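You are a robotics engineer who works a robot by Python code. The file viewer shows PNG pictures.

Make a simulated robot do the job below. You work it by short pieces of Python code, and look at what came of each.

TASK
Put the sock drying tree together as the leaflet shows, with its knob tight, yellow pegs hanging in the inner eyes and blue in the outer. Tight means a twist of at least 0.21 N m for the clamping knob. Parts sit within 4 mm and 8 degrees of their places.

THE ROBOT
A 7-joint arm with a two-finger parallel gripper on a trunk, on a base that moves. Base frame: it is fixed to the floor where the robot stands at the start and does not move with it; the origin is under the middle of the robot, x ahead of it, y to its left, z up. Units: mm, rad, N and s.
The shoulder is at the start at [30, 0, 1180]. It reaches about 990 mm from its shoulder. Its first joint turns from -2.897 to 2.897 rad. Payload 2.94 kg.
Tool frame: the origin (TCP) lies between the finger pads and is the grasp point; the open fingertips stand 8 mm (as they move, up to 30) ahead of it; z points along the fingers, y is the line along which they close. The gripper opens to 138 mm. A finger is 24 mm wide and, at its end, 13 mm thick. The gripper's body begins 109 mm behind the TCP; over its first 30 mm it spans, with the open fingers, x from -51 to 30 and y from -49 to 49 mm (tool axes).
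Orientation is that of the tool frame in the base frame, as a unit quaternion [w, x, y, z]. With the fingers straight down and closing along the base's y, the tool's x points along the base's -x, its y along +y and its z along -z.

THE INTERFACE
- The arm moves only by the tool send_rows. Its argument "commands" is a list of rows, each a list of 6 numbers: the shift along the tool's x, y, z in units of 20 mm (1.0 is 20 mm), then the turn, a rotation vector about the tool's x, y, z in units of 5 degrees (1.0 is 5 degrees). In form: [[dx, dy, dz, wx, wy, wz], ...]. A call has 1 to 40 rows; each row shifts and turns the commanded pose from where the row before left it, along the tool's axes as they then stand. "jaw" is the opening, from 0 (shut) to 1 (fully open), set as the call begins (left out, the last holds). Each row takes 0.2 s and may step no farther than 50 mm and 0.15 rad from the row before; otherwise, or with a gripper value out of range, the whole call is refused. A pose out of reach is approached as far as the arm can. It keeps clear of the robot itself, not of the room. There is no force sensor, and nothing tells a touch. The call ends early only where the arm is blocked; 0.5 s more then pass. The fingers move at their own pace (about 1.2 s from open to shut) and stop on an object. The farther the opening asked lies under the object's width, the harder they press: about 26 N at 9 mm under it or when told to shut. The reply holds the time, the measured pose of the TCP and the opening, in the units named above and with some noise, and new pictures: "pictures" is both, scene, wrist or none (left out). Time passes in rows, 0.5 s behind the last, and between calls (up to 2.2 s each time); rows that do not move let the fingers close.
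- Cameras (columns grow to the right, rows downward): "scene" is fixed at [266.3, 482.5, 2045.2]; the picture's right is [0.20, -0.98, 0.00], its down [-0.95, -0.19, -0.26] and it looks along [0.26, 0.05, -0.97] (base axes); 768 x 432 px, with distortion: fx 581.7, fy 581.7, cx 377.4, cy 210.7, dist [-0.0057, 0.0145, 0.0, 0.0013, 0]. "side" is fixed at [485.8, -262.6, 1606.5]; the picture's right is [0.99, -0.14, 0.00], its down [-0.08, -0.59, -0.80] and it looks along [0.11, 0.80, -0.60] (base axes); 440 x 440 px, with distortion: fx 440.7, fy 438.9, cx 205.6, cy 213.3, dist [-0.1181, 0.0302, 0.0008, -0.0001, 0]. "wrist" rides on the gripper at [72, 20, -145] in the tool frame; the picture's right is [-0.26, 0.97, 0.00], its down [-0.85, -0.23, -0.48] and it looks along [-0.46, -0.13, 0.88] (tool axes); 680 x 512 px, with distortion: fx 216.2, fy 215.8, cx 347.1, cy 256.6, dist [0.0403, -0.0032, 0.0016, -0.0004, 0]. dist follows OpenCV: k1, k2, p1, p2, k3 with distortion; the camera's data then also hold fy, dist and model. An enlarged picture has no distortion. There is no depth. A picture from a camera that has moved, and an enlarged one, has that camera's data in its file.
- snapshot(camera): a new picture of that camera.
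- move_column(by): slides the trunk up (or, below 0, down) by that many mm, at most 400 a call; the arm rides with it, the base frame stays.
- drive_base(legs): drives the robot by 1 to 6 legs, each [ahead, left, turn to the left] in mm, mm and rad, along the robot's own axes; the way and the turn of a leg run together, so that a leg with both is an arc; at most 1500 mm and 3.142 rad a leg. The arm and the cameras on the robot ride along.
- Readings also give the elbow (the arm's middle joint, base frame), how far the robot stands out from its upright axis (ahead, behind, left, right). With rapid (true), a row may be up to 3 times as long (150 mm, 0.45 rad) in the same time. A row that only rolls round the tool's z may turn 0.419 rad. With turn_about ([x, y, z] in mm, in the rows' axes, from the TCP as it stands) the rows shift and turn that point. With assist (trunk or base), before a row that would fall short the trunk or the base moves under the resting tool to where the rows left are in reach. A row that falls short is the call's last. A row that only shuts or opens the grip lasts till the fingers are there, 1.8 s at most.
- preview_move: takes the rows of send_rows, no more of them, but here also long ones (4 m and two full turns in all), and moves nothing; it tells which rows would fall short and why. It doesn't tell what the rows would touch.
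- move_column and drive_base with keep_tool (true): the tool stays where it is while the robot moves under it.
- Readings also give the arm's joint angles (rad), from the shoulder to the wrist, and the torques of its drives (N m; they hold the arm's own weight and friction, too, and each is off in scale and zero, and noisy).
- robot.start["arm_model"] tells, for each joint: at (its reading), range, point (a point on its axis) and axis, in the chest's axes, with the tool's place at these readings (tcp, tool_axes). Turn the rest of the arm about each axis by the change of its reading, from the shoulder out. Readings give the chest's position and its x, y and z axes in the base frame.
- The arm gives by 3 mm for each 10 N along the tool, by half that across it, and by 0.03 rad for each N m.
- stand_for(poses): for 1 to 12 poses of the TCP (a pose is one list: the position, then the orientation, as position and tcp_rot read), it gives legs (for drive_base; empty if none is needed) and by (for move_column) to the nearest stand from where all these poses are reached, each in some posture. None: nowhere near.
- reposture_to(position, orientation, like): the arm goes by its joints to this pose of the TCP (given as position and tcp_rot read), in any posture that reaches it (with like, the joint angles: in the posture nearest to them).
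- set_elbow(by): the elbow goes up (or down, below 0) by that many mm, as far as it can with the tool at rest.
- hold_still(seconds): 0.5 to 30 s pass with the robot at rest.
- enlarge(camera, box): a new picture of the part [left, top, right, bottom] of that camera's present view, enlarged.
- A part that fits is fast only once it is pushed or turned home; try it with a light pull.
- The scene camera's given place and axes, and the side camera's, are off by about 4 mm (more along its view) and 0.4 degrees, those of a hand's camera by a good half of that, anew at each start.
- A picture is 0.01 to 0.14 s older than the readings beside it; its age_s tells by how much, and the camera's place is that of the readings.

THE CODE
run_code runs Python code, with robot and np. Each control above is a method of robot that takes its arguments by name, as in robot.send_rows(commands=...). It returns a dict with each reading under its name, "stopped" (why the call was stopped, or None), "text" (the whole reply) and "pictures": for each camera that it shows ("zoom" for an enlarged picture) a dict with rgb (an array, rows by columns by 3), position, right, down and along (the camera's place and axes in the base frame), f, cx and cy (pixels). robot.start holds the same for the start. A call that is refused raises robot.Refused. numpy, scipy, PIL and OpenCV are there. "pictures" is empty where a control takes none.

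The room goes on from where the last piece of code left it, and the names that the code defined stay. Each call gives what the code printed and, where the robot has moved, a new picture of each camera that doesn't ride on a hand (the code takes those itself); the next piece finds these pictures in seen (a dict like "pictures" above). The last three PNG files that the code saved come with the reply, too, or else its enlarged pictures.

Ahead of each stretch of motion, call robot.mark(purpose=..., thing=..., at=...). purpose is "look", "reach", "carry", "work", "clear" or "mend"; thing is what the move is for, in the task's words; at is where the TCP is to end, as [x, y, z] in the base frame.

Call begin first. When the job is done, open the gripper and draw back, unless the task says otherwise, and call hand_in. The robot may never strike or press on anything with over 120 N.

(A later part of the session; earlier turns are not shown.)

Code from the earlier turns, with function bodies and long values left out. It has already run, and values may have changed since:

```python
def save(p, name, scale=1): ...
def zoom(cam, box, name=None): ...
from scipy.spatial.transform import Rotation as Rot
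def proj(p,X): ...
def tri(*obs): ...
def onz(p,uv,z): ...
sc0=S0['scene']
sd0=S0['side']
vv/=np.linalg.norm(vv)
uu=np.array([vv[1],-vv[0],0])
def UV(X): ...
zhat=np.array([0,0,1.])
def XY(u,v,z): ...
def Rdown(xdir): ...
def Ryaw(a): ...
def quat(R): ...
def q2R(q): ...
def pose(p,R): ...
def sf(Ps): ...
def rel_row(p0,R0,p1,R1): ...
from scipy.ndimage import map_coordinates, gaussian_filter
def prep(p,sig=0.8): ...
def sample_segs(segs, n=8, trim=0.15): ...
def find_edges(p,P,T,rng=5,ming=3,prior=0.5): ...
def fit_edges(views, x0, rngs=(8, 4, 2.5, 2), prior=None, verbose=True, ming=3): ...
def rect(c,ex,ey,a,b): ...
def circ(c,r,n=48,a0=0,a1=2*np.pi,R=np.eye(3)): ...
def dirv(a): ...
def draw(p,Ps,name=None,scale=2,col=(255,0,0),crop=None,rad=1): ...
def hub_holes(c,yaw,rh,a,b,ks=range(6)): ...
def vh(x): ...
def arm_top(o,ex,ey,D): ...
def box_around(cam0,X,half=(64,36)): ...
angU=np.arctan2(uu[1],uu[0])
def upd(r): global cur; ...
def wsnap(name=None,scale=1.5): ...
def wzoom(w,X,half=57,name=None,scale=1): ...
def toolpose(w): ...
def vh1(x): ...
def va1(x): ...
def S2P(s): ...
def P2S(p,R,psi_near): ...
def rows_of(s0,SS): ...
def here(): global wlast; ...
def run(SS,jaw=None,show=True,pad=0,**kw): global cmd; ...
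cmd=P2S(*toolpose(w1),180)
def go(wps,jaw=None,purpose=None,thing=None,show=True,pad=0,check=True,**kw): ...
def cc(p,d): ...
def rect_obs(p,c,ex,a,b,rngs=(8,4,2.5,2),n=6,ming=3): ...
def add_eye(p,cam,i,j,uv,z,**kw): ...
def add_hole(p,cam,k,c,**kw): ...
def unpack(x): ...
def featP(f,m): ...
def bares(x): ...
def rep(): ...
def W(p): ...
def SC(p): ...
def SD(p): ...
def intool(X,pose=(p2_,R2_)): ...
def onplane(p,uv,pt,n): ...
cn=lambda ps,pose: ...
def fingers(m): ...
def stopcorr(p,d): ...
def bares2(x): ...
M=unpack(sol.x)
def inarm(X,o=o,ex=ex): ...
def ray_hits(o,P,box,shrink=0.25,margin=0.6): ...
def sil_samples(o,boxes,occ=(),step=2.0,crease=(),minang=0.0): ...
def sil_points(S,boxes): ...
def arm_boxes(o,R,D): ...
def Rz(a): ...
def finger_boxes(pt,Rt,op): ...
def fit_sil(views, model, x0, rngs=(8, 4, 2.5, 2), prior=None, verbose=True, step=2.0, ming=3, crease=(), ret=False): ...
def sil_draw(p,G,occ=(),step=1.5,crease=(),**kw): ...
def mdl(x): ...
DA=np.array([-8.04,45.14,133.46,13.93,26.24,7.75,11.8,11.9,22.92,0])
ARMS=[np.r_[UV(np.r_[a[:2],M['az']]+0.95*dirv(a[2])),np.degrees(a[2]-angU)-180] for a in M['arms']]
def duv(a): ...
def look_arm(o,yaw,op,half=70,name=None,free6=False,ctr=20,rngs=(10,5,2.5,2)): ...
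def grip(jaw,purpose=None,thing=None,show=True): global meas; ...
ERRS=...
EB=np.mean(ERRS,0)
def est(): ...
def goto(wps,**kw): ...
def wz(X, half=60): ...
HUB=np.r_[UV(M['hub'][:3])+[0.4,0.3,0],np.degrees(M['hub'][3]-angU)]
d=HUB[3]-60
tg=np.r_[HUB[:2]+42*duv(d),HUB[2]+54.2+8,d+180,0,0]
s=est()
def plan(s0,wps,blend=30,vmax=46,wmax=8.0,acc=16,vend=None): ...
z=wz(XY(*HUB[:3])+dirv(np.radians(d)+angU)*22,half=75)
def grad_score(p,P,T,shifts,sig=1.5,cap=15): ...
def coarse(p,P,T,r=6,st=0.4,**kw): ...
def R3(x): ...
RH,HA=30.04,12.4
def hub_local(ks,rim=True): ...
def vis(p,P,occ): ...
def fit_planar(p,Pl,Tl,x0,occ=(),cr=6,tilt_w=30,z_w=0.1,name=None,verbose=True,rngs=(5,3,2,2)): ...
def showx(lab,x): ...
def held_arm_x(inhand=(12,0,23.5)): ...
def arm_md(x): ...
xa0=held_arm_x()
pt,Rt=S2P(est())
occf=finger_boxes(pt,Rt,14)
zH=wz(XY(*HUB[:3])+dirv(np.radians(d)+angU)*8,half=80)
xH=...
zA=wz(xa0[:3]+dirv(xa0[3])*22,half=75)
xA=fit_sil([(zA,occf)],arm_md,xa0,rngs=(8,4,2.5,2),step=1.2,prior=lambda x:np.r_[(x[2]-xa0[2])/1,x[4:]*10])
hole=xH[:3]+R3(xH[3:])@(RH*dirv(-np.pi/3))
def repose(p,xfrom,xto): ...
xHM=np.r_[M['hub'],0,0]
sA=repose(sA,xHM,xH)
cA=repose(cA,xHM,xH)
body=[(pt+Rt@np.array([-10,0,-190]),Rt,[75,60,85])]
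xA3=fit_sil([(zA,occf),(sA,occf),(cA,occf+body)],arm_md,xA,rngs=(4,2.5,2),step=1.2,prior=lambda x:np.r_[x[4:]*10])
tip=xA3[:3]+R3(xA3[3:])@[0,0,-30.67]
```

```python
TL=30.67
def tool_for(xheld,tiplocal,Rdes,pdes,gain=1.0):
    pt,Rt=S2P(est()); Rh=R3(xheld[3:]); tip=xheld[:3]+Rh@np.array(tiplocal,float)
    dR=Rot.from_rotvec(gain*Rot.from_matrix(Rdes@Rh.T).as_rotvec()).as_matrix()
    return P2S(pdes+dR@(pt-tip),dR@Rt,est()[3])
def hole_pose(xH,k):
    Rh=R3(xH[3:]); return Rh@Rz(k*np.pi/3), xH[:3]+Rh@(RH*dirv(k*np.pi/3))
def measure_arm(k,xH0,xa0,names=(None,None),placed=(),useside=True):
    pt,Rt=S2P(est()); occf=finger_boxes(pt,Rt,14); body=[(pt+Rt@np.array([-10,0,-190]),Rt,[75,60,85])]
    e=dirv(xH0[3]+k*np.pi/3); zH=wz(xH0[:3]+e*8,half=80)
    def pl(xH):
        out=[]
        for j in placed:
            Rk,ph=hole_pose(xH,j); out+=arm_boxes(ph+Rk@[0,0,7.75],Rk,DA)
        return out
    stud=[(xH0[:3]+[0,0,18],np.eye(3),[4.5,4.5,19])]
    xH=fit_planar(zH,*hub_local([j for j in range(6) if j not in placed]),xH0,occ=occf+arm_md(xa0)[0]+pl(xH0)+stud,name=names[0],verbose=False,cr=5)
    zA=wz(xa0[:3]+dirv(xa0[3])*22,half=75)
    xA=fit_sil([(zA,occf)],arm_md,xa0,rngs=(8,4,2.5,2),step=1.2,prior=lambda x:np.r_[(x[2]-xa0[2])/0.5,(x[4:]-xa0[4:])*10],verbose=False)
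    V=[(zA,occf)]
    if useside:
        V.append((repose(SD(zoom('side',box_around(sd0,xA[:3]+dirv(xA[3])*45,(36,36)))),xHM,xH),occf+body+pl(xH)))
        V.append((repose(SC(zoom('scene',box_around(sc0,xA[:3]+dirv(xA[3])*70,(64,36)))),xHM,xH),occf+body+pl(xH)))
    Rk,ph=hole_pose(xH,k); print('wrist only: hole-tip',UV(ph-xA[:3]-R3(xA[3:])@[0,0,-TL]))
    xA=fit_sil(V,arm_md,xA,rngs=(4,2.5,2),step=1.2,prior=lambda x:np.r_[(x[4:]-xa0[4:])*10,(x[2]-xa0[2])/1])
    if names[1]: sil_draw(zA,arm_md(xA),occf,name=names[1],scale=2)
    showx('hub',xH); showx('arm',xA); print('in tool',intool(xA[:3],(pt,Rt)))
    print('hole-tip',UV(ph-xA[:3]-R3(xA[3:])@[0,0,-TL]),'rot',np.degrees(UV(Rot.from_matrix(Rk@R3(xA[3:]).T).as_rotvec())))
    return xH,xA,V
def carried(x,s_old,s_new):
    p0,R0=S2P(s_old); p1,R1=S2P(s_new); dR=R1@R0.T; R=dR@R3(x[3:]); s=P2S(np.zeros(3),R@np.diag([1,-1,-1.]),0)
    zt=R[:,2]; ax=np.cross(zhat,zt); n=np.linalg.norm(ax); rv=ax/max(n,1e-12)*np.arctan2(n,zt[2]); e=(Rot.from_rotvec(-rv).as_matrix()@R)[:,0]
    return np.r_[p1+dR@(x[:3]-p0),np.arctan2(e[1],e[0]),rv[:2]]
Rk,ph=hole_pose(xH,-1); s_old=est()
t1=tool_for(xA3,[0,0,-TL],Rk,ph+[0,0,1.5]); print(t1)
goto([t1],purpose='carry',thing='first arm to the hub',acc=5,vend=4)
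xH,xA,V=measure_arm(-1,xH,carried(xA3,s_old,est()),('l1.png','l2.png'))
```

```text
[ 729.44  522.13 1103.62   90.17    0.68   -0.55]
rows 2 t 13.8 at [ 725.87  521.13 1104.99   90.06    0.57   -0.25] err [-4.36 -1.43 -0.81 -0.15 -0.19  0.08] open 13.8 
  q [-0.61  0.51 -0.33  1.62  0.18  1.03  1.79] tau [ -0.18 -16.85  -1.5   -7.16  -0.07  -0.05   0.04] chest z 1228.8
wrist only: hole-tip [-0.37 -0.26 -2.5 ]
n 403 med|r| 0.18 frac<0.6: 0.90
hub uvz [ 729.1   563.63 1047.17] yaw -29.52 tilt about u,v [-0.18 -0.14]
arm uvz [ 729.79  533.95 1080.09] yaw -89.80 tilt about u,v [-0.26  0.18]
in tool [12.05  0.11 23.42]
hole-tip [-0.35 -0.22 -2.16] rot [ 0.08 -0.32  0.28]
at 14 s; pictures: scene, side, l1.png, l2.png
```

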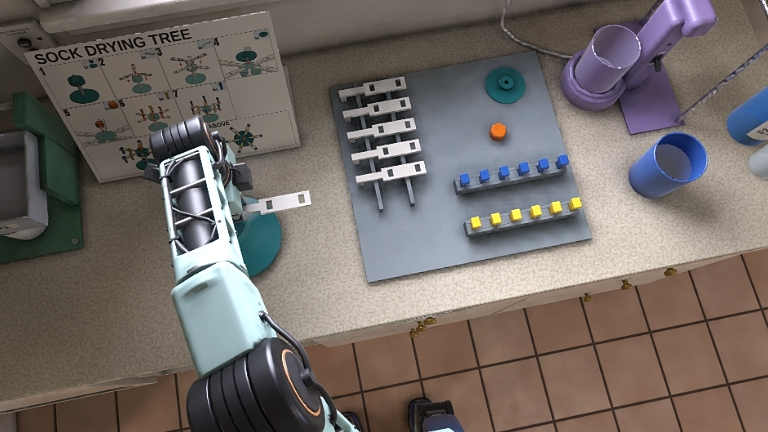

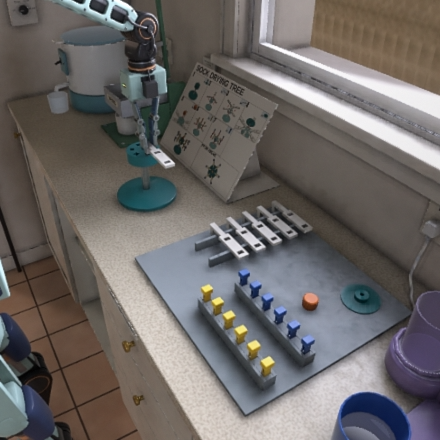

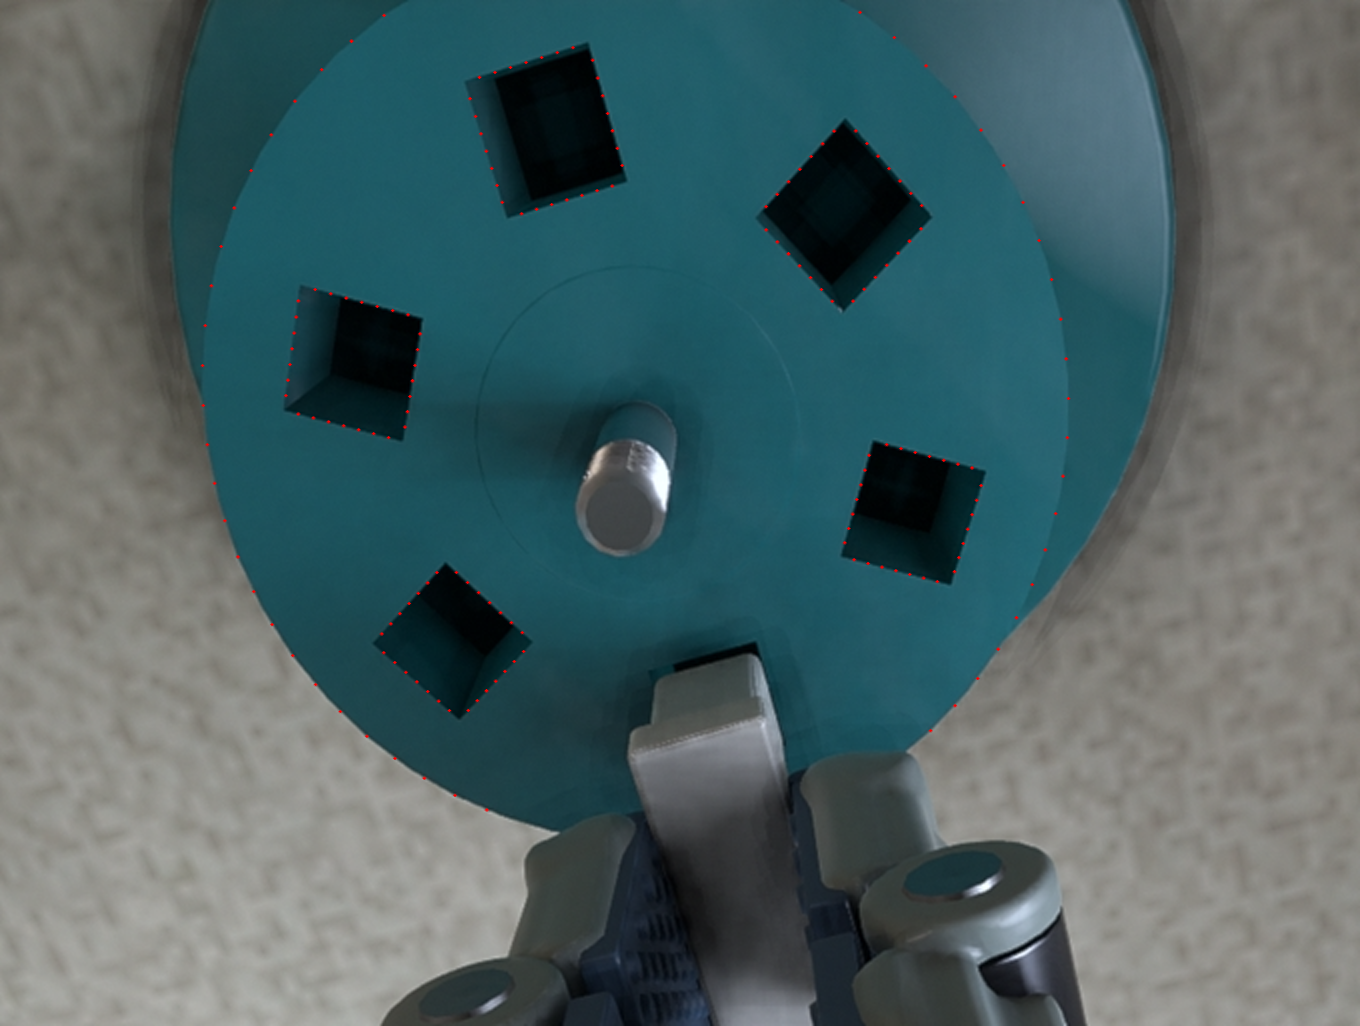

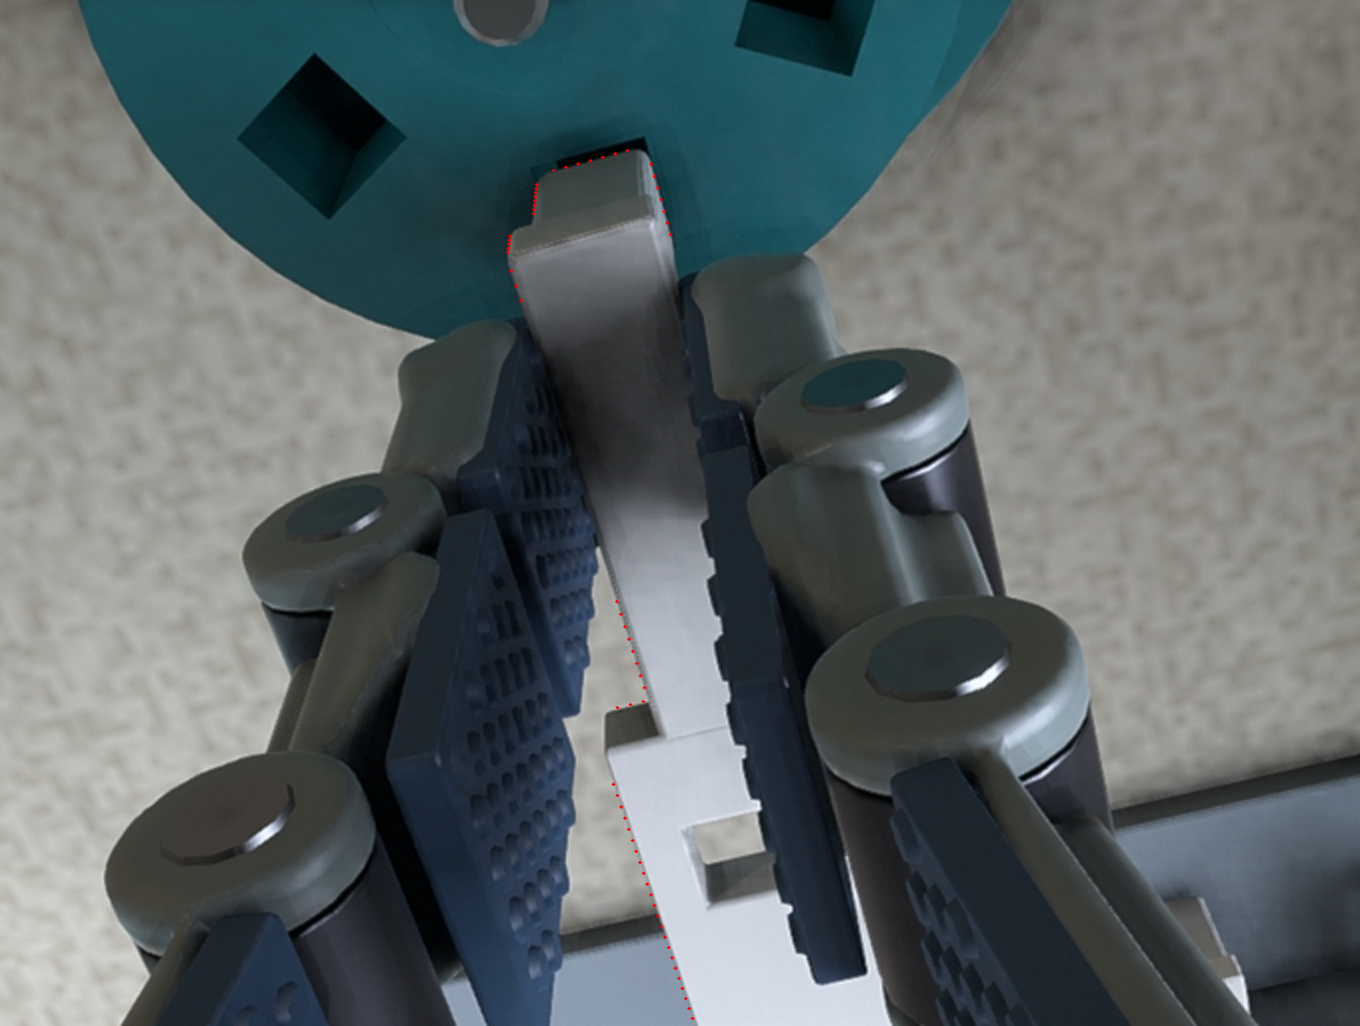

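```python
Rk,ph=hole_pose(xH,-1); s_old=est()
t1=tool_for(xA,[0,0,-TL],Rk,ph+[0,0,1.2],gain=0); t2=t1+[0,0,-5.2,0,0,0]
robot.mark(purpose='carry',thing='first arm into the hub',at=[float(x) for x in S2P(t2)[0]])
run([t1-EB,(t1+t2)/2-EB,t2-EB])
xH,xA,V=measure_arm(-1,xH,carried(xA,s_old,est()),(None,'l2.png'))
save(V[1][0],'l1.png',2)
```

```text
rows 3 t 14.7 at [ 725.93  522.68 1098.51   90.19    0.49   -0.25] err [-3.96  0.35 -1.13 -0.02 -0.28  0.08] open 13.8 
  q [-0.6   0.52 -0.33  1.63  0.18  1.02  1.79] tau [  0.19 -17.34  -2.04  -6.99  -0.08  -0.05   0.07] chest z 1228.8
wrist only: hole-tip [0.22 1.07 5.84]
n 386 med|r| 0.24 frac<0.6: 0.87
hub uvz [ 729.13  563.8  1047.82] yaw -29.56 tilt about u,v [-0.16 -0.17]
arm uvz [ 729.52  533.84 1074.6 ] yaw -89.78 tilt about u,v [-0.14  0.2 ]
in tool [12.15  0.19 22.76]
hole-tip [-0.06 -0.01  3.98] rot [-0.02 -0.37  0.23]
at 15 s; pictures: scene, side, l2.png, l1.png
```

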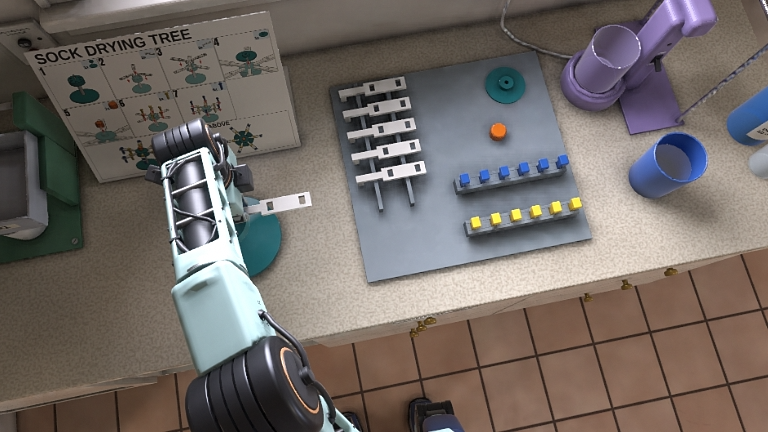

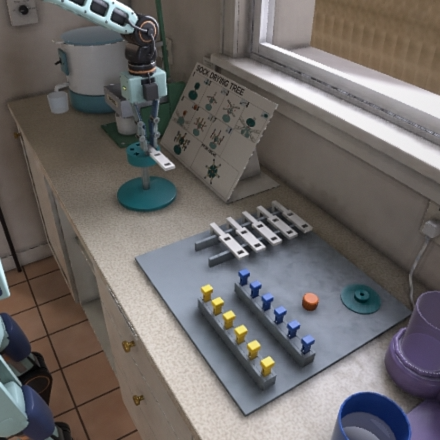

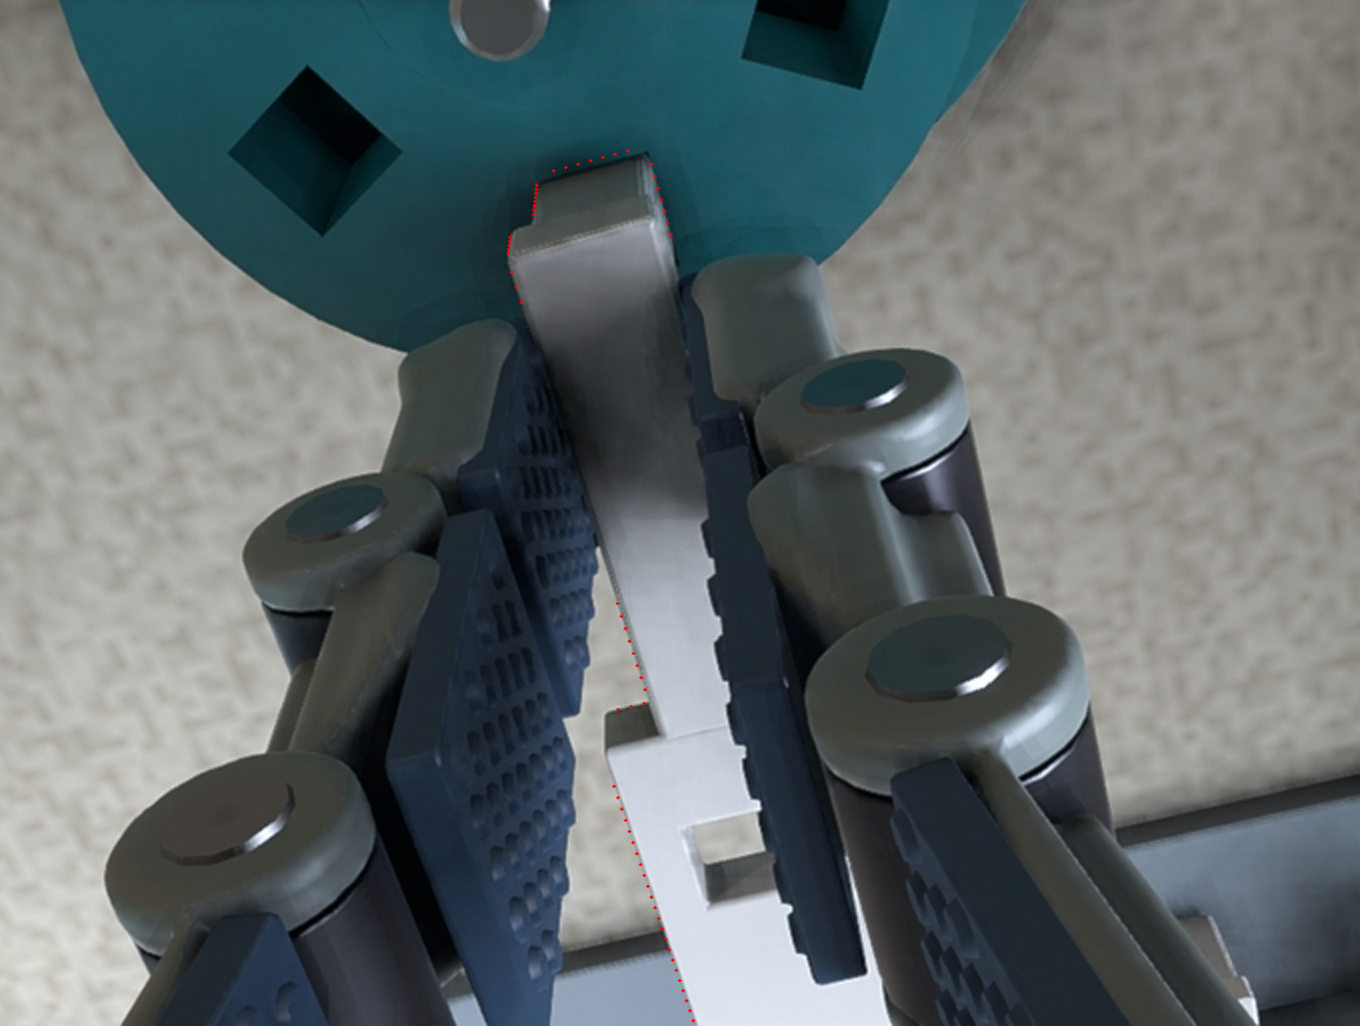

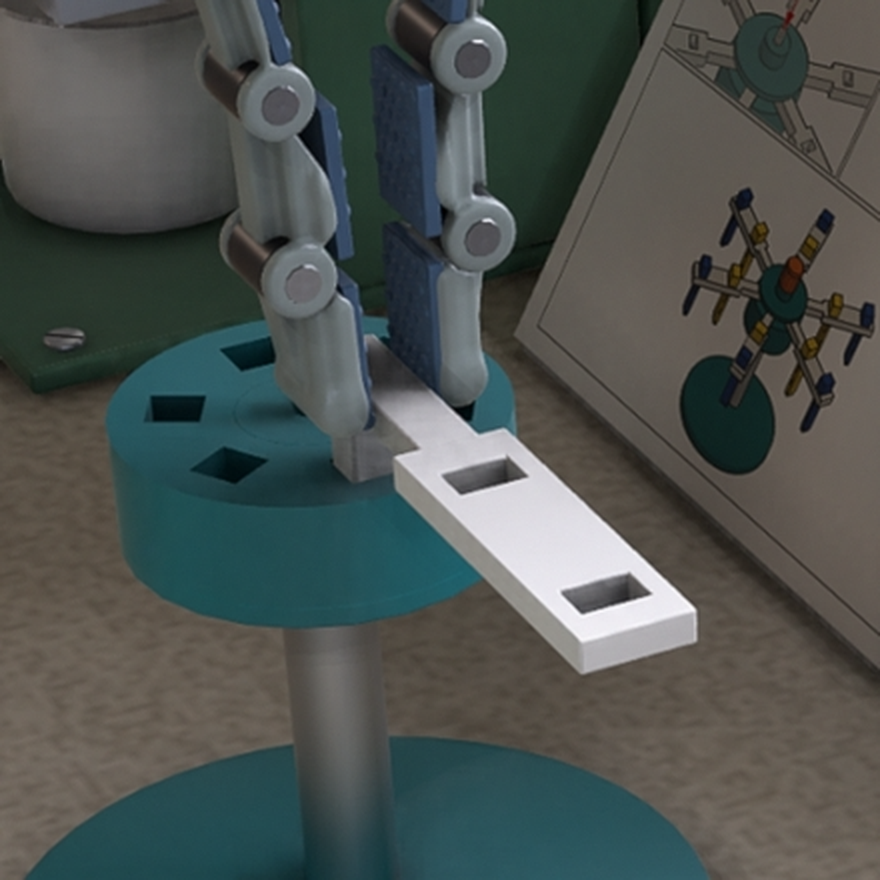

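```python
s_old=est(); ax=UV(R3(xH[3:])[:,2])
t2=s_old.copy(); t2[:3]-=ax*(18.9+2.5)
goto([t2],purpose='work',thing='press first arm home in the hub',acc=6,vend=2.5)
def seat_check(k,xH0,placed=(),name=None):
    pt,Rt=S2P(est()); occf=finger_boxes(pt,Rt,14)
    Rk,ph=hole_pose(xH0,k); e=Rk[:,0]; zH=wz(xH0[:3]+e*12,half=85)
    oc=[]
    for j in list(placed)+[k]:
        Rj,pj=hole_pose(xH0,j); oc+=arm_boxes(pj+Rj@[0,0,8.5],Rj,DA+[0,0,0,1,1,1,0,0,0,0])
    stud=[(xH0[:3]+[0,0,18],np.eye(3),[4.5,4.5,19])]
    xH=fit_planar(zH,*hub_local([j for j in range(6) if j not in list(placed)+[k]]),xH0,occ=occf+oc+stud,verbose=False,cr=2)
    Rk,ph=hole_pose(xH,k)
    def md(x): return [arm_boxes(ph+Rk@[x[1],x[2],7.75+x[0]],Rk@Rot.from_rotvec([0,x[3],x[4]]).as_matrix(),DA)[:2]]
    V=[(zH,occf)]; body=[(pt+Rt@np.array([-10,0,-190]),Rt,[75,60,85])]
    V.append((repose(SD(zoom('side',box_around(sd0,ph+e*45,(36,36)))),xHM,xH),occf+body))
    V.append((repose(SC(zoom('scene',box_around(sc0,ph+e*70,(64,36)))),xHM,xH),occf+body))
    x=fit_sil(V,md,np.zeros(5),rngs=(8,4,2.5,2),step=1.2,prior=lambda x:np.r_[x[1:3]*8,x[3:]*10])
    showx('hub',xH); print('arm gap %.2f'%x[0],'xy',x[1:3],'droop, yaw',np.degrees(x[3:]),' TCP above hub %.2f'%(pt[2]-xH[2]))
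    if name: sil_draw(V[1][0],md(x),occf,name=name,scale=2); sil_draw(zH,md(x),occf,name='l2.png',scale=2)
    return xH,x
xHs,xs=seat_check(-1,xH,name='l1.png')
```

```text
rows 5 t 16.0 at [ 726.54  521.05 1080.5    90.32    0.82   -0.09] err [-3.41 -1.23  2.26  0.11  0.05  0.24] open 13.8 
  q [-0.6   0.54 -0.32  1.65  0.19  0.97  1.78] tau [  1.09 -15.21  -2.07  -6.68  -0.22  -0.8   -0.05] chest z 1227.6
n 344 med|r| 0.11 frac<0.6: 0.95
hub uvz [ 729.01  563.91 1044.57] yaw -29.69 tilt about u,v [-0.3   0.13]
arm gap 0.27 xy [0.17 0.32] droop, yaw [ 0.05 -0.14]  TCP above hub 31.49
at 16 s; pictures: scene, side, l1.png, l2.png
```

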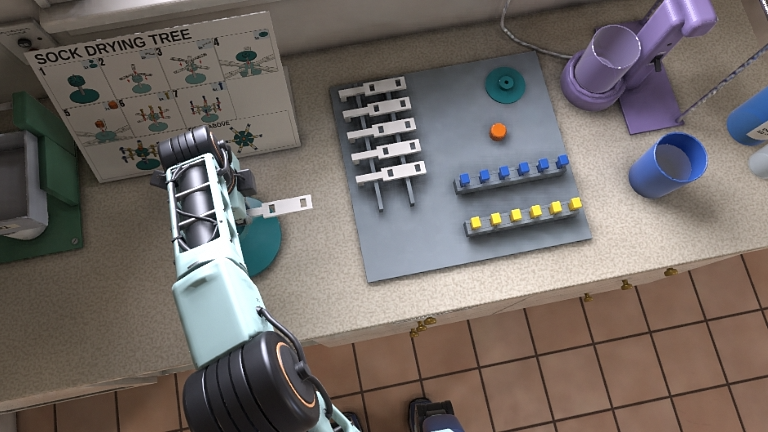

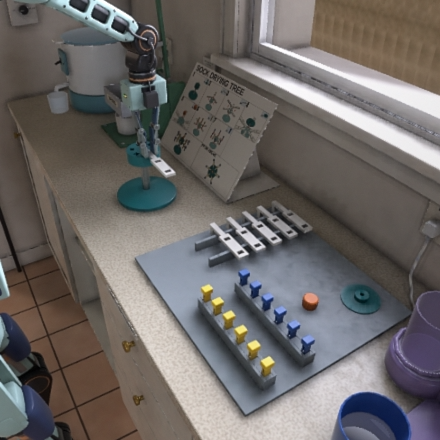

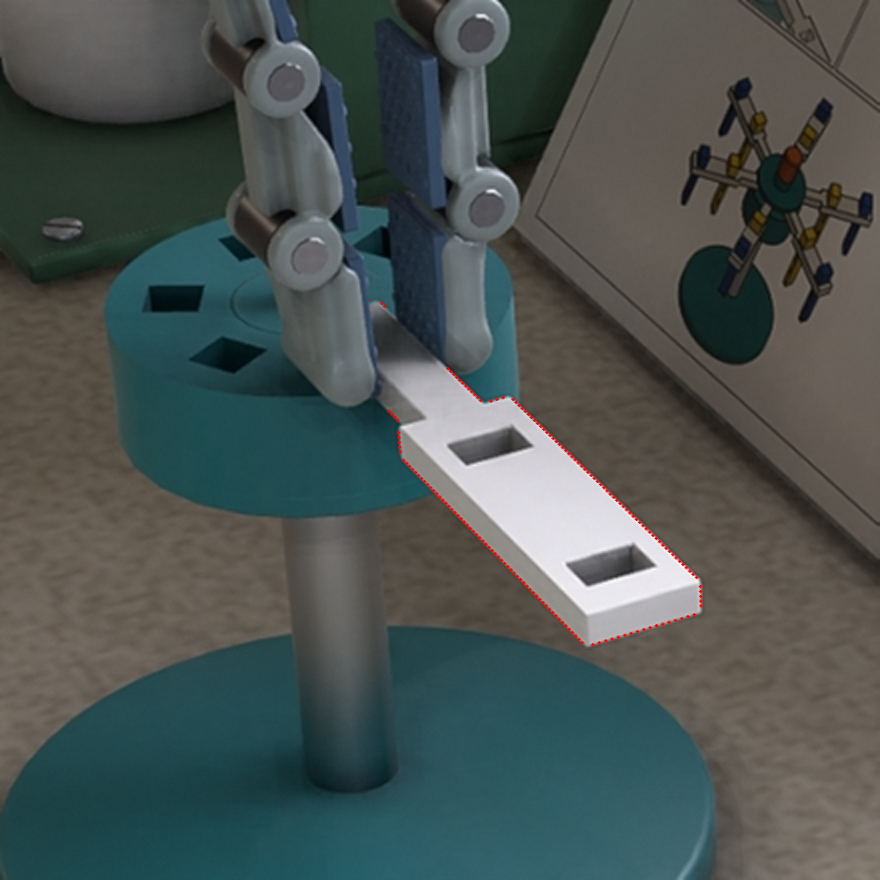

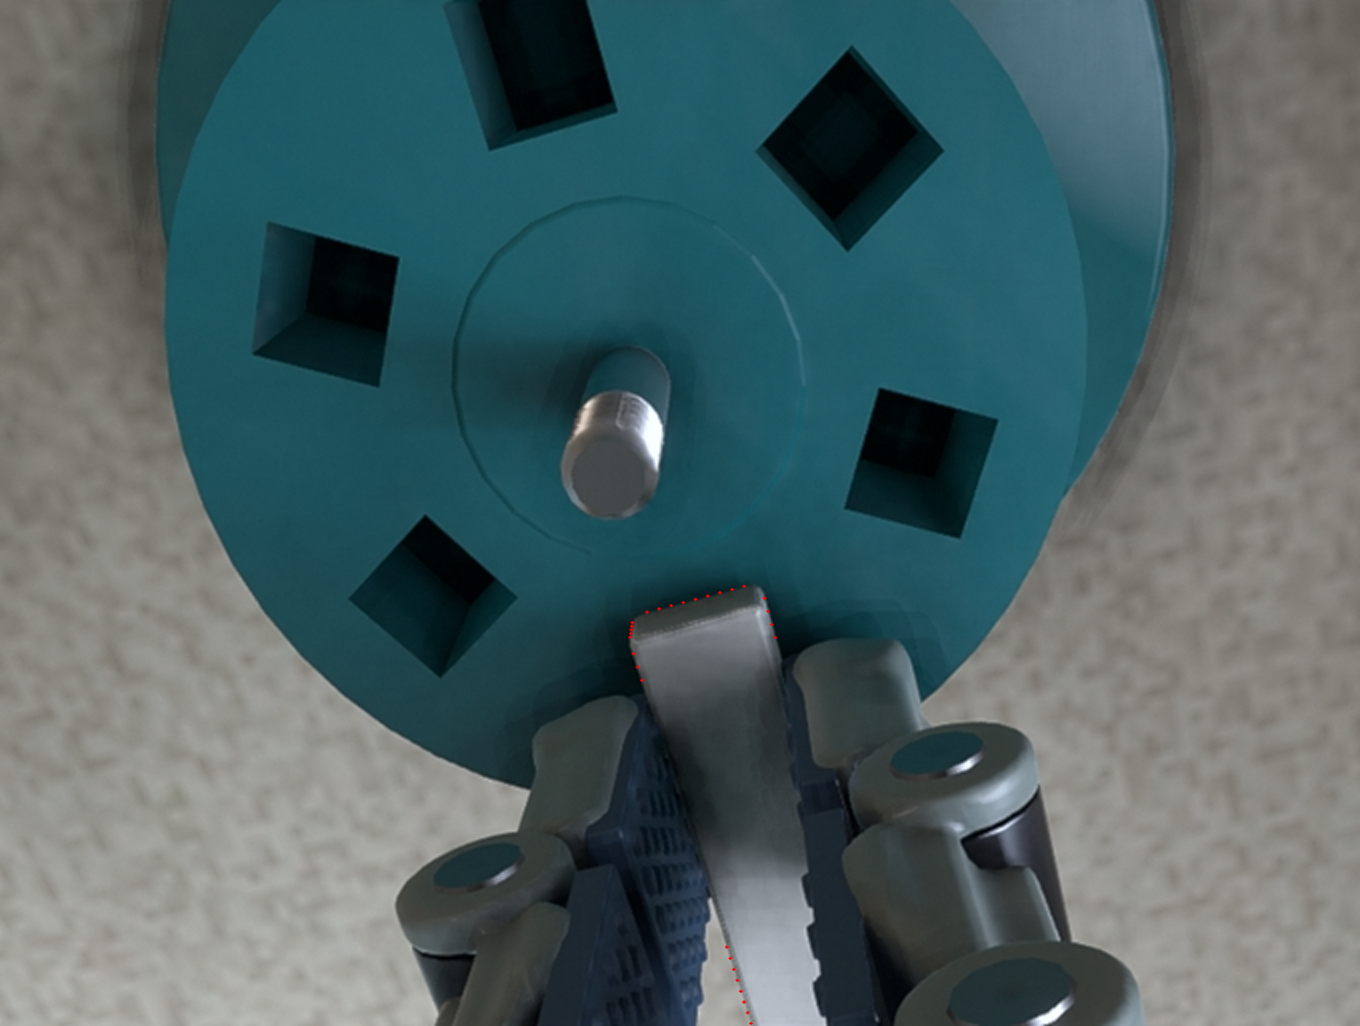

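```python
s_press=est(); t2=s_press.copy(); t2[:3]+=ax*(2.8+1.5)
goto([t2],purpose='work',thing='light pull on first arm',acc=2.5,vend=2.5)
xHs2,xs2=seat_check(-1,xH,name='l1.png')
```

```text
rows 2 t 16.7 at [ 726.62  521.1  1080.6    90.31    0.74   -0.14] err [-3.32 -1.19 -1.94  0.1  -0.03  0.19] open 13.8 
  q [-0.6   0.54 -0.32  1.65  0.19  0.97  1.78] tau [  0.48 -18.32  -2.68  -8.59  -0.47  -0.53   0.11] chest z 1227.3
n 346 med|r| 0.12 frac<0.6: 0.93
hub uvz [ 728.99  563.9  1048.82] yaw -29.68 tilt about u,v [-0.23  0.04]
arm gap 0.30 xy [0.16 0.32] droop, yaw [ 0.   -0.15]  TCP above hub 31.55
at 17 s; pictures: scene, side, l1.png, l2.png
```

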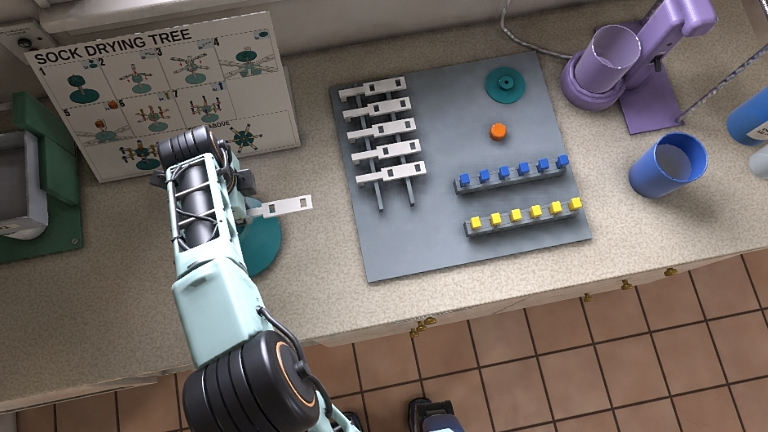

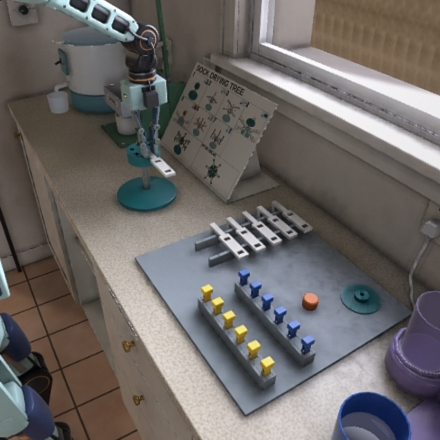

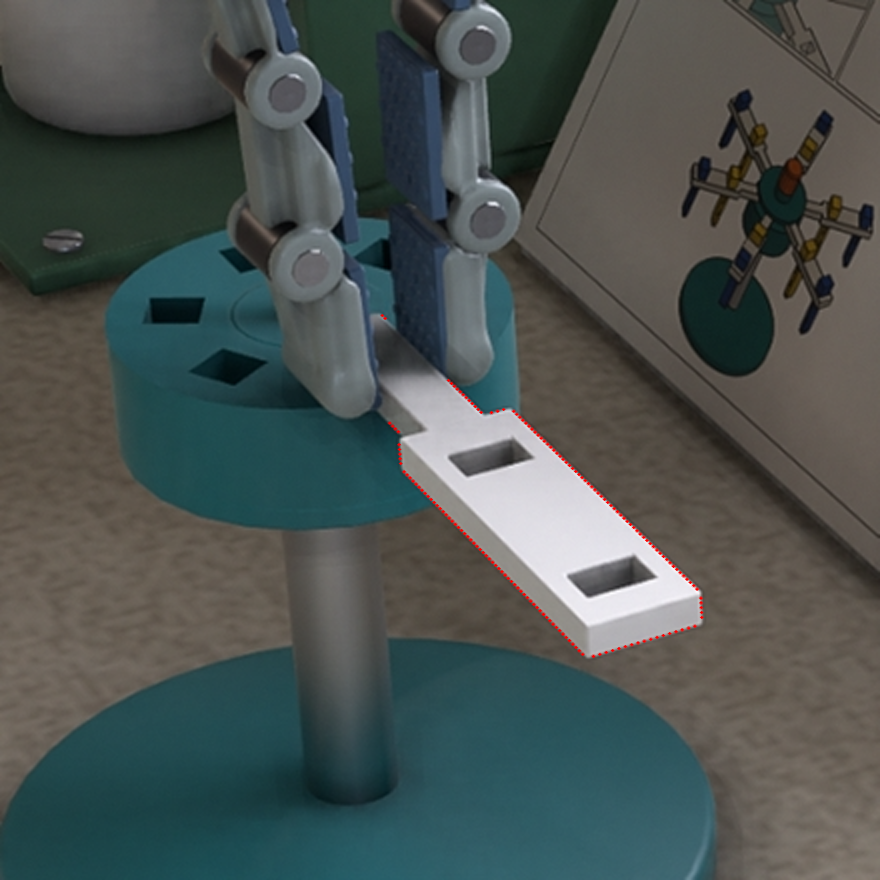

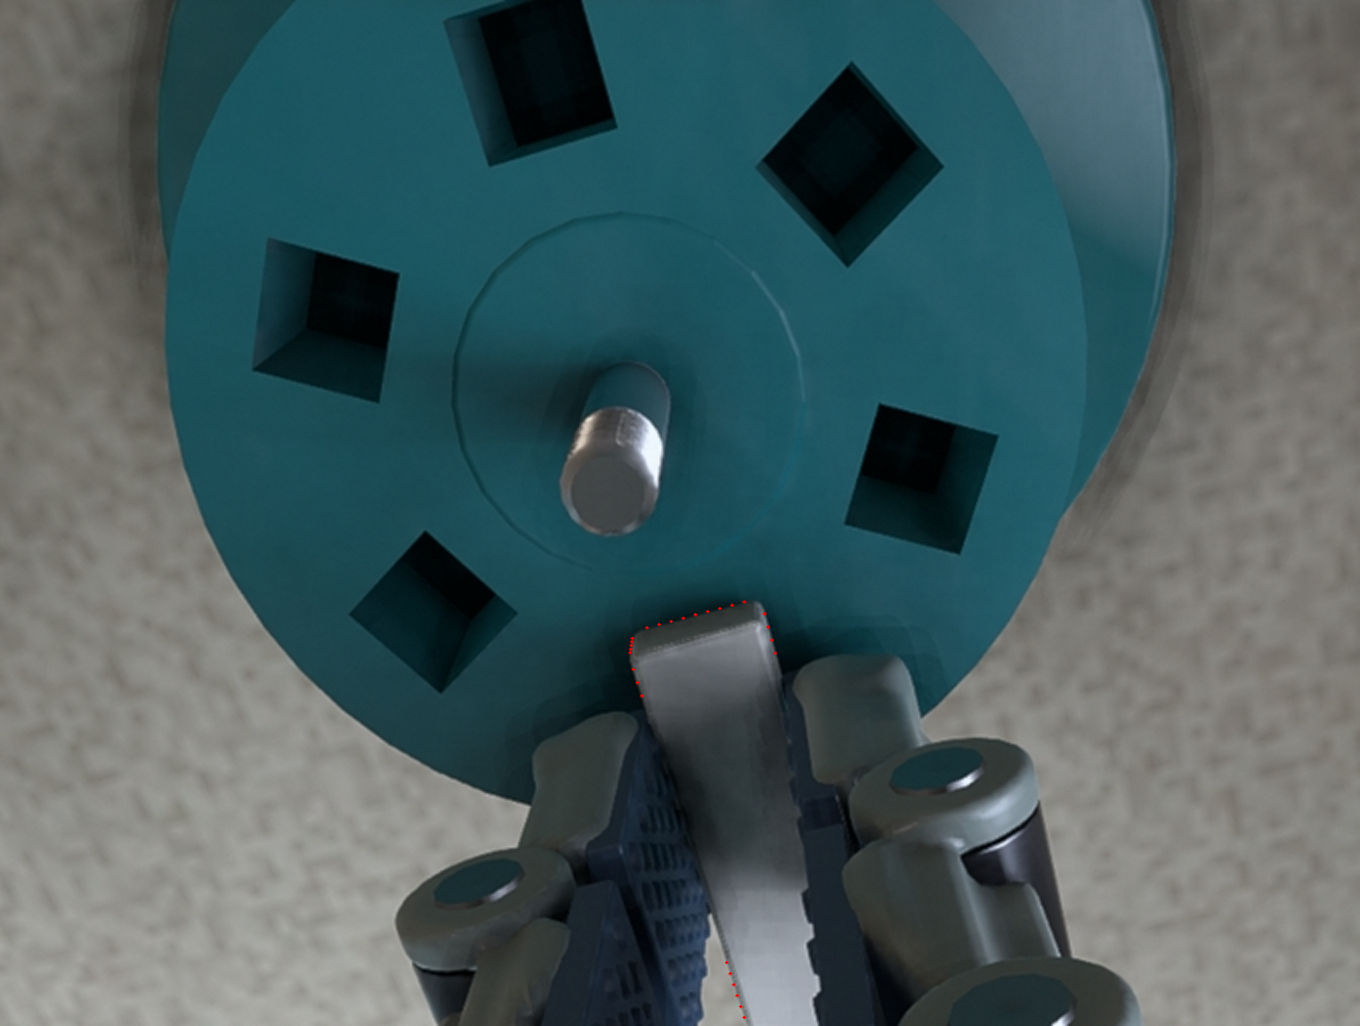

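```python
def sdf(P,b):
    c,R,h=b[:3]; q=np.abs((P-c)@R)-np.array(h); return np.linalg.norm(np.maximum(q,0),axis=1)+np.minimum(q.max(1),0)
def boxpts(b,step=8):
    c,R,h=b[:3]; g=[np.linspace(-x,x,max(2,int(2*x/step)+1)) for x in h]; G=np.stack(np.meshgrid(*g,indexing='ij'),-1).reshape(-1,3)
    G=G[(np.abs(np.abs(G)-np.array(h))<1e-9).sum(1)>=1]; return c+G@R.T
Ruv=np.stack([uu,vv,zhat],1); I3=np.eye(3); O3=np.zeros(3)
XHUB=np.r_[XY(728.5,564,1047.8),angU+np.radians(-29.6),0,0]
placed=[-1]; left_arms=[1,2,3,4,5]; extra_obs={}
def obstacles(skip=()):
    ob={}
    for j in placed:
        Rj,pj=hole_pose(XHUB,j)
        for n,b in enumerate(arm_boxes(pj+Rj@[0,0,8],Rj,DA)[:2]): ob['placed%d_%d'%(j,n)]=b
    for i in left_arms:
        a=ARMS[i]
        for n,b in enumerate(arm_boxes(XY(*a[:3]),Rz(angU+np.radians(a[3]-180)),DA)): ob['arm%d_%d'%(i,n)]=b
    ob['hub']=(XHUB[:3]-[0,0,16],Ruv,[42,42,16]); ob['stud']=(XHUB[:3]+[0,0,18],I3,[4,4,18])
    t=np.arctan(0.545); Rl=Ruv@Rot.from_rotvec([0,t,0]).as_matrix()
    ob['leaflet']=(XY(980,616,1033),Rl,[4,210,162]); ob['sill']=(XY(1140,200,1180),Ruv,[70,700,40]); ob['wall']=(XY(1180,200,1300),Ruv,[60,900,500])
    ob['rail1']=(XY(865,272,918),Ruv,[140,3.5,14]); ob['rail2']=(XY(865,208,918),Ruv,[140,3.5,14]); ob['counter']=(XY(820,200,850),Ruv,[305,1000,54])
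    ob.update(extra_obs)
    return {k:v for k,v in ob.items() if not any(k.startswith(s) for s in skip)}
def hand_pts(op):
    B=[(np.array([0,s*(op/2+6.5),14]),I3,[12,6.5,15.8]) for s in (1,-1)]+finger_boxes(O3,I3,op)[1:5]+finger_boxes(O3,I3,op)[6:]+[(np.array([75,20,-165]),I3,[25,25,25]),(np.array([-10,0,-180]),I3,[62,50,60])]
    return np.vstack([boxpts(b,10) for b in B])
HELD_ARM=np.vstack([boxpts(b,7) for b in arm_boxes(np.array([12,0,23.5]),np.diag([-1.,1,-1]),DA)])
def clearance(SS,pts,skip=(),n=4):
    ob=obstacles(skip); S=np.vstack([cmd,SS])+EB; res={}
    for i in range(len(S)-1):
        for t in (0.25,0.5,0.75,1):
            p,R=S2P(S[i]+(S[i+1]-S[i])*t); P=p+pts@R.T
            for k,b in ob.items():
                dd=sdf(P,b).min()
                if dd<res.get(k,(1e9,))[0]: res[k]=(round(float(dd),1),i)
    return sorted(res.items(),key=lambda kv:kv[1][0])[:n]
def move(wps,purpose,thing,op=None,held=None,jaw=None,skip=(),minclr=2.0,dry=False,lead=0,**kw):
    SS=plan(cmd,[np.array(w,float)-EB for w in wps],**kw)
    pts=hand_pts(op if op is not None else jaw)
    if held is not None: pts=np.vstack([pts,held])
    cl=clearance(SS,pts,skip); print('rows',len(SS),'clear',cl)
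    if lead: SS=np.vstack([np.tile(cmd,(lead,1)),SS])
    pv=robot.preview_move(commands=rows_of(cmd,SS))
    if pv.get('would fall short'): raise RuntimeError(pv['text'])
    if dry: return SS
    if cl[0][1][0]<minclr: raise RuntimeError('too near')
    robot.mark(purpose=purpose,thing=thing,at=[float(x) for x in S2P(SS[-1]+EB)[0]])
    m=run(SS,jaw); ERRS.append(m-cmd); return m
def arm_grasp(i,lean=0):
    a=ARMS[i]; s=np.r_[0,0,0,a[3],lean,0]; R=S2P(s)[1]
    s[:3]=UV(XY(a[0],a[1],a[2]-4)-R@np.array([12,0,27.5])); return s
def see_arm_in_tray(i,op,name=None):
    a=ARMS[i]; pt,Rt=S2P(est()); occ=finger_boxes(pt,Rt,op); x0=np.r_[XY(*a[:3]),angU+np.radians(a[3]-180),0,0]
    z=wz(x0[:3]+dirv(x0[3])*22,half=75); bx=arm_md(x0)[0]
    P,T=sil_points(sil_samples(np.array(z['position']),bx,occ,1.5),bx); x1=x0.copy(); x1[:3]+=coarse(z,P,T,r=4)
    x=fit_sil([(z,occ)],arm_md,x1,rngs=(5,3,2.5,2),step=1.2,prior=lambda x:np.r_[(x[2]-x0[2])/2,x[4:]*1000])
    if name: sil_draw(z,arm_md(x),occ,name=name,scale=1.5)
    showx('arm',x); print('in tool',intool(x[:3],(pt,Rt))); return x
grip(26,'clear','first arm')
s=est(); g=arm_grasp(1)
move([s+[0,0,45,0,0,0],g+[0,0,120,0,0,0],g],'reach','second arm of the drying tree',jaw=26,blend=[(35,60),(110,85)],vend=7)
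x=see_arm_in_tray(1,26,'l1.png')
```

```text
rows 1 t 17.4 at [ 727.07  521.17 1082.34   90.24    0.7    -0.32] err [-2.87 -1.12 -0.2   0.02 -0.06  0.01] open 26.0 
  q [-0.6   0.54 -0.32  1.65  0.19  0.97  1.78] tau [ -0.04 -17.03  -1.85  -6.42  -0.1   -0.09   0.09] chest z 1227.5
rows 12 clear [('rail1', (4.9, 11)), ('placed-1_0', (5.3, 0)), ('arm1_0', (6.0, 10)), ('hub', (6.1, 0))]
rows 12 t 20.2 at [791.76 291.12 963.    90.51   0.12   0.17] err [-2.12 -1.63 -2.64 -0.06  0.04 -0.05] open 26.0 
  q [-0.12  0.81 -0.3   1.56  0.31  0.81  1.25] tau [  0.24 -20.13  -1.97  -5.61   0.04  -0.03  -0.02] chest z 1227.8
n 139 med|r| 0.11 frac<0.6: 0.99
arm uvz [793.93 305.56 941.05] yaw -89.40 tilt about u,v [0.11 0.26]
in tool [13.23  0.97 22.41]
at 20 s; pictures: scene, side, l1.png
```

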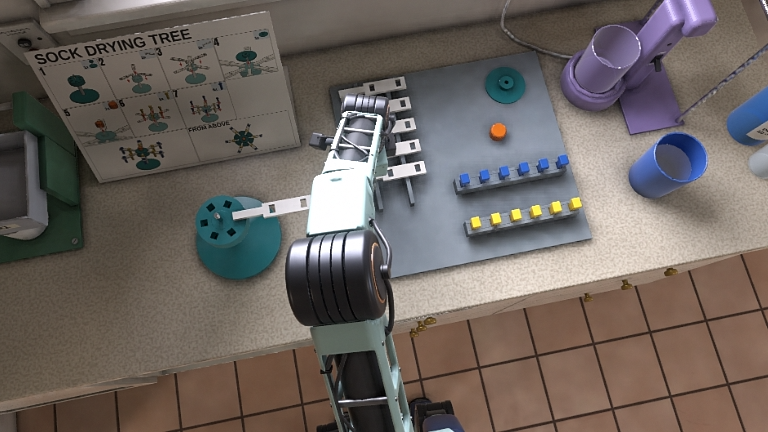

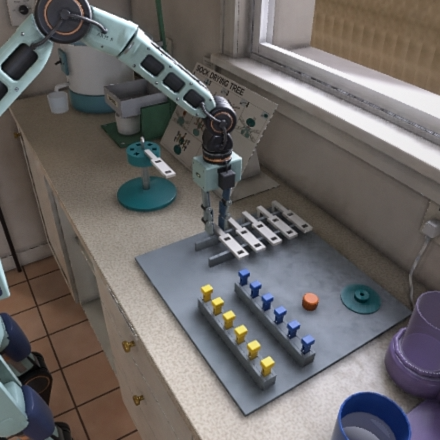

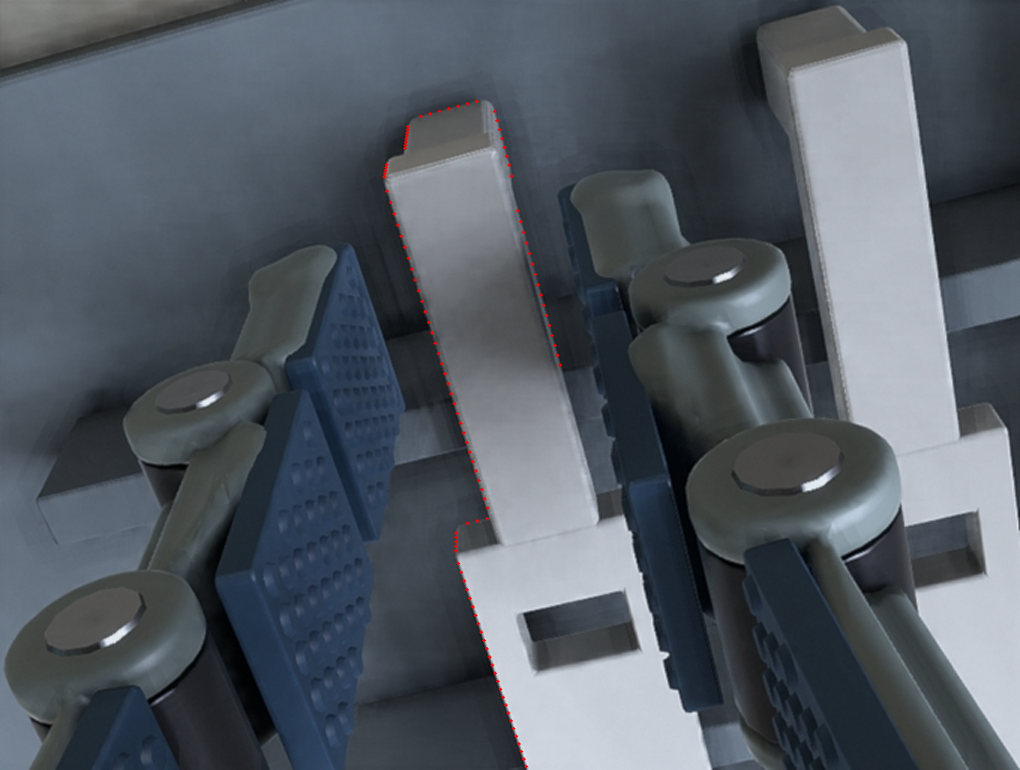

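```python
def hover_arm(k,inhand,gap=5,lean=(0.3,-0.3)):
    dd=np.degrees(XHUB[3]-angU)+60*k; psi=(dd+180)%360
    Rk,ph=hole_pose(XHUB,k); s=np.r_[0,0,0,psi,0,0]; R=S2P(s)[1]
    s[:3]=UV(ph+[0,0,gap]-R@(np.array(inhand)+[0,0,TL])); return s
dA=UV(x[:3])-ARMS[1][:3]; print(dA)
for i in (2,3,4,5): ARMS[i][:3]+=dA*[1,1,0.7]
grip(0); left_arms.remove(1)
x=see_arm_in_tray(1,14); inh=intool(x[:3],S2P(est()))
s=est(); tg=hover_arm(1,inh,gap=6); print(tg)
move([np.r_[s[:2],1100,s[3]+10,0,0],tg+[0,-10,40,0,0,0],tg],'carry','second arm to the hub',op=14,held=HELD_ARM,skip=('rail',),blend=[(110,100),32],vend=8)
xH,xA,V=measure_arm(1,XHUB,held_arm_x(inh),('l1.png','l2.png'),placed=[5])
```

```text
[0.96 1.23 1.09]
rows 1 t 21.0 at [791.67 291.11 963.07  90.51   0.14   0.19] err [-2.21 -1.65 -2.56 -0.06  0.05 -0.03] open 14.1 
  q [-0.12  0.81 -0.3   1.56  0.31  0.81  1.25] tau [ -0.13 -19.58  -2.25  -5.73  -0.05  -0.01   0.03] chest z 1227.8
n 84 med|r| 0.11 frac<0.6: 0.99
arm uvz [793.05 305.45 940.93] yaw -89.74 tilt about u,v [0.1  0.25]
in tool [13.12  0.08 22.54]
[ 765.77  585.77 1107.01  210.4     0.      0.  ]
rows 20 clear [('hub', (5.0, 19)), ('counter', (9.2, 0)), ('stud', (14.4, 17)), ('arm2_1', (21.3, 0))]
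rows 20 t 25.6 at [ 766.22  585.75 1106.97  210.18   -0.02    0.39] err [-0.34 -0.45 -2.21 -0.26 -0.1   0.17] open 14.1 
  q [-0.35  0.66  0.14  1.34 -0.09  1.15 -0.04] tau [  0.39 -19.54   0.62  -7.43   0.09  -0.04  -0.02] chest z 1227.8
wrist only: hole-tip [-2.    0.17 -4.37]
n 283 med|r| 0.14 frac<0.6: 0.92
hub uvz [ 726.51  563.86 1049.48] yaw -29.31 tilt about u,v [-0.34  0.1 ]
arm uvz [ 753.78  578.91 1085.13] yaw 30.26 tilt about u,v [ 0.15 -0.15]
in tool [13.81  0.16 21.88]
hole-tip [-1.52  0.2  -5.12] rot [-0.49  0.25  0.44]
at 26 s; pictures: scene, side, l1.png, l2.png
```

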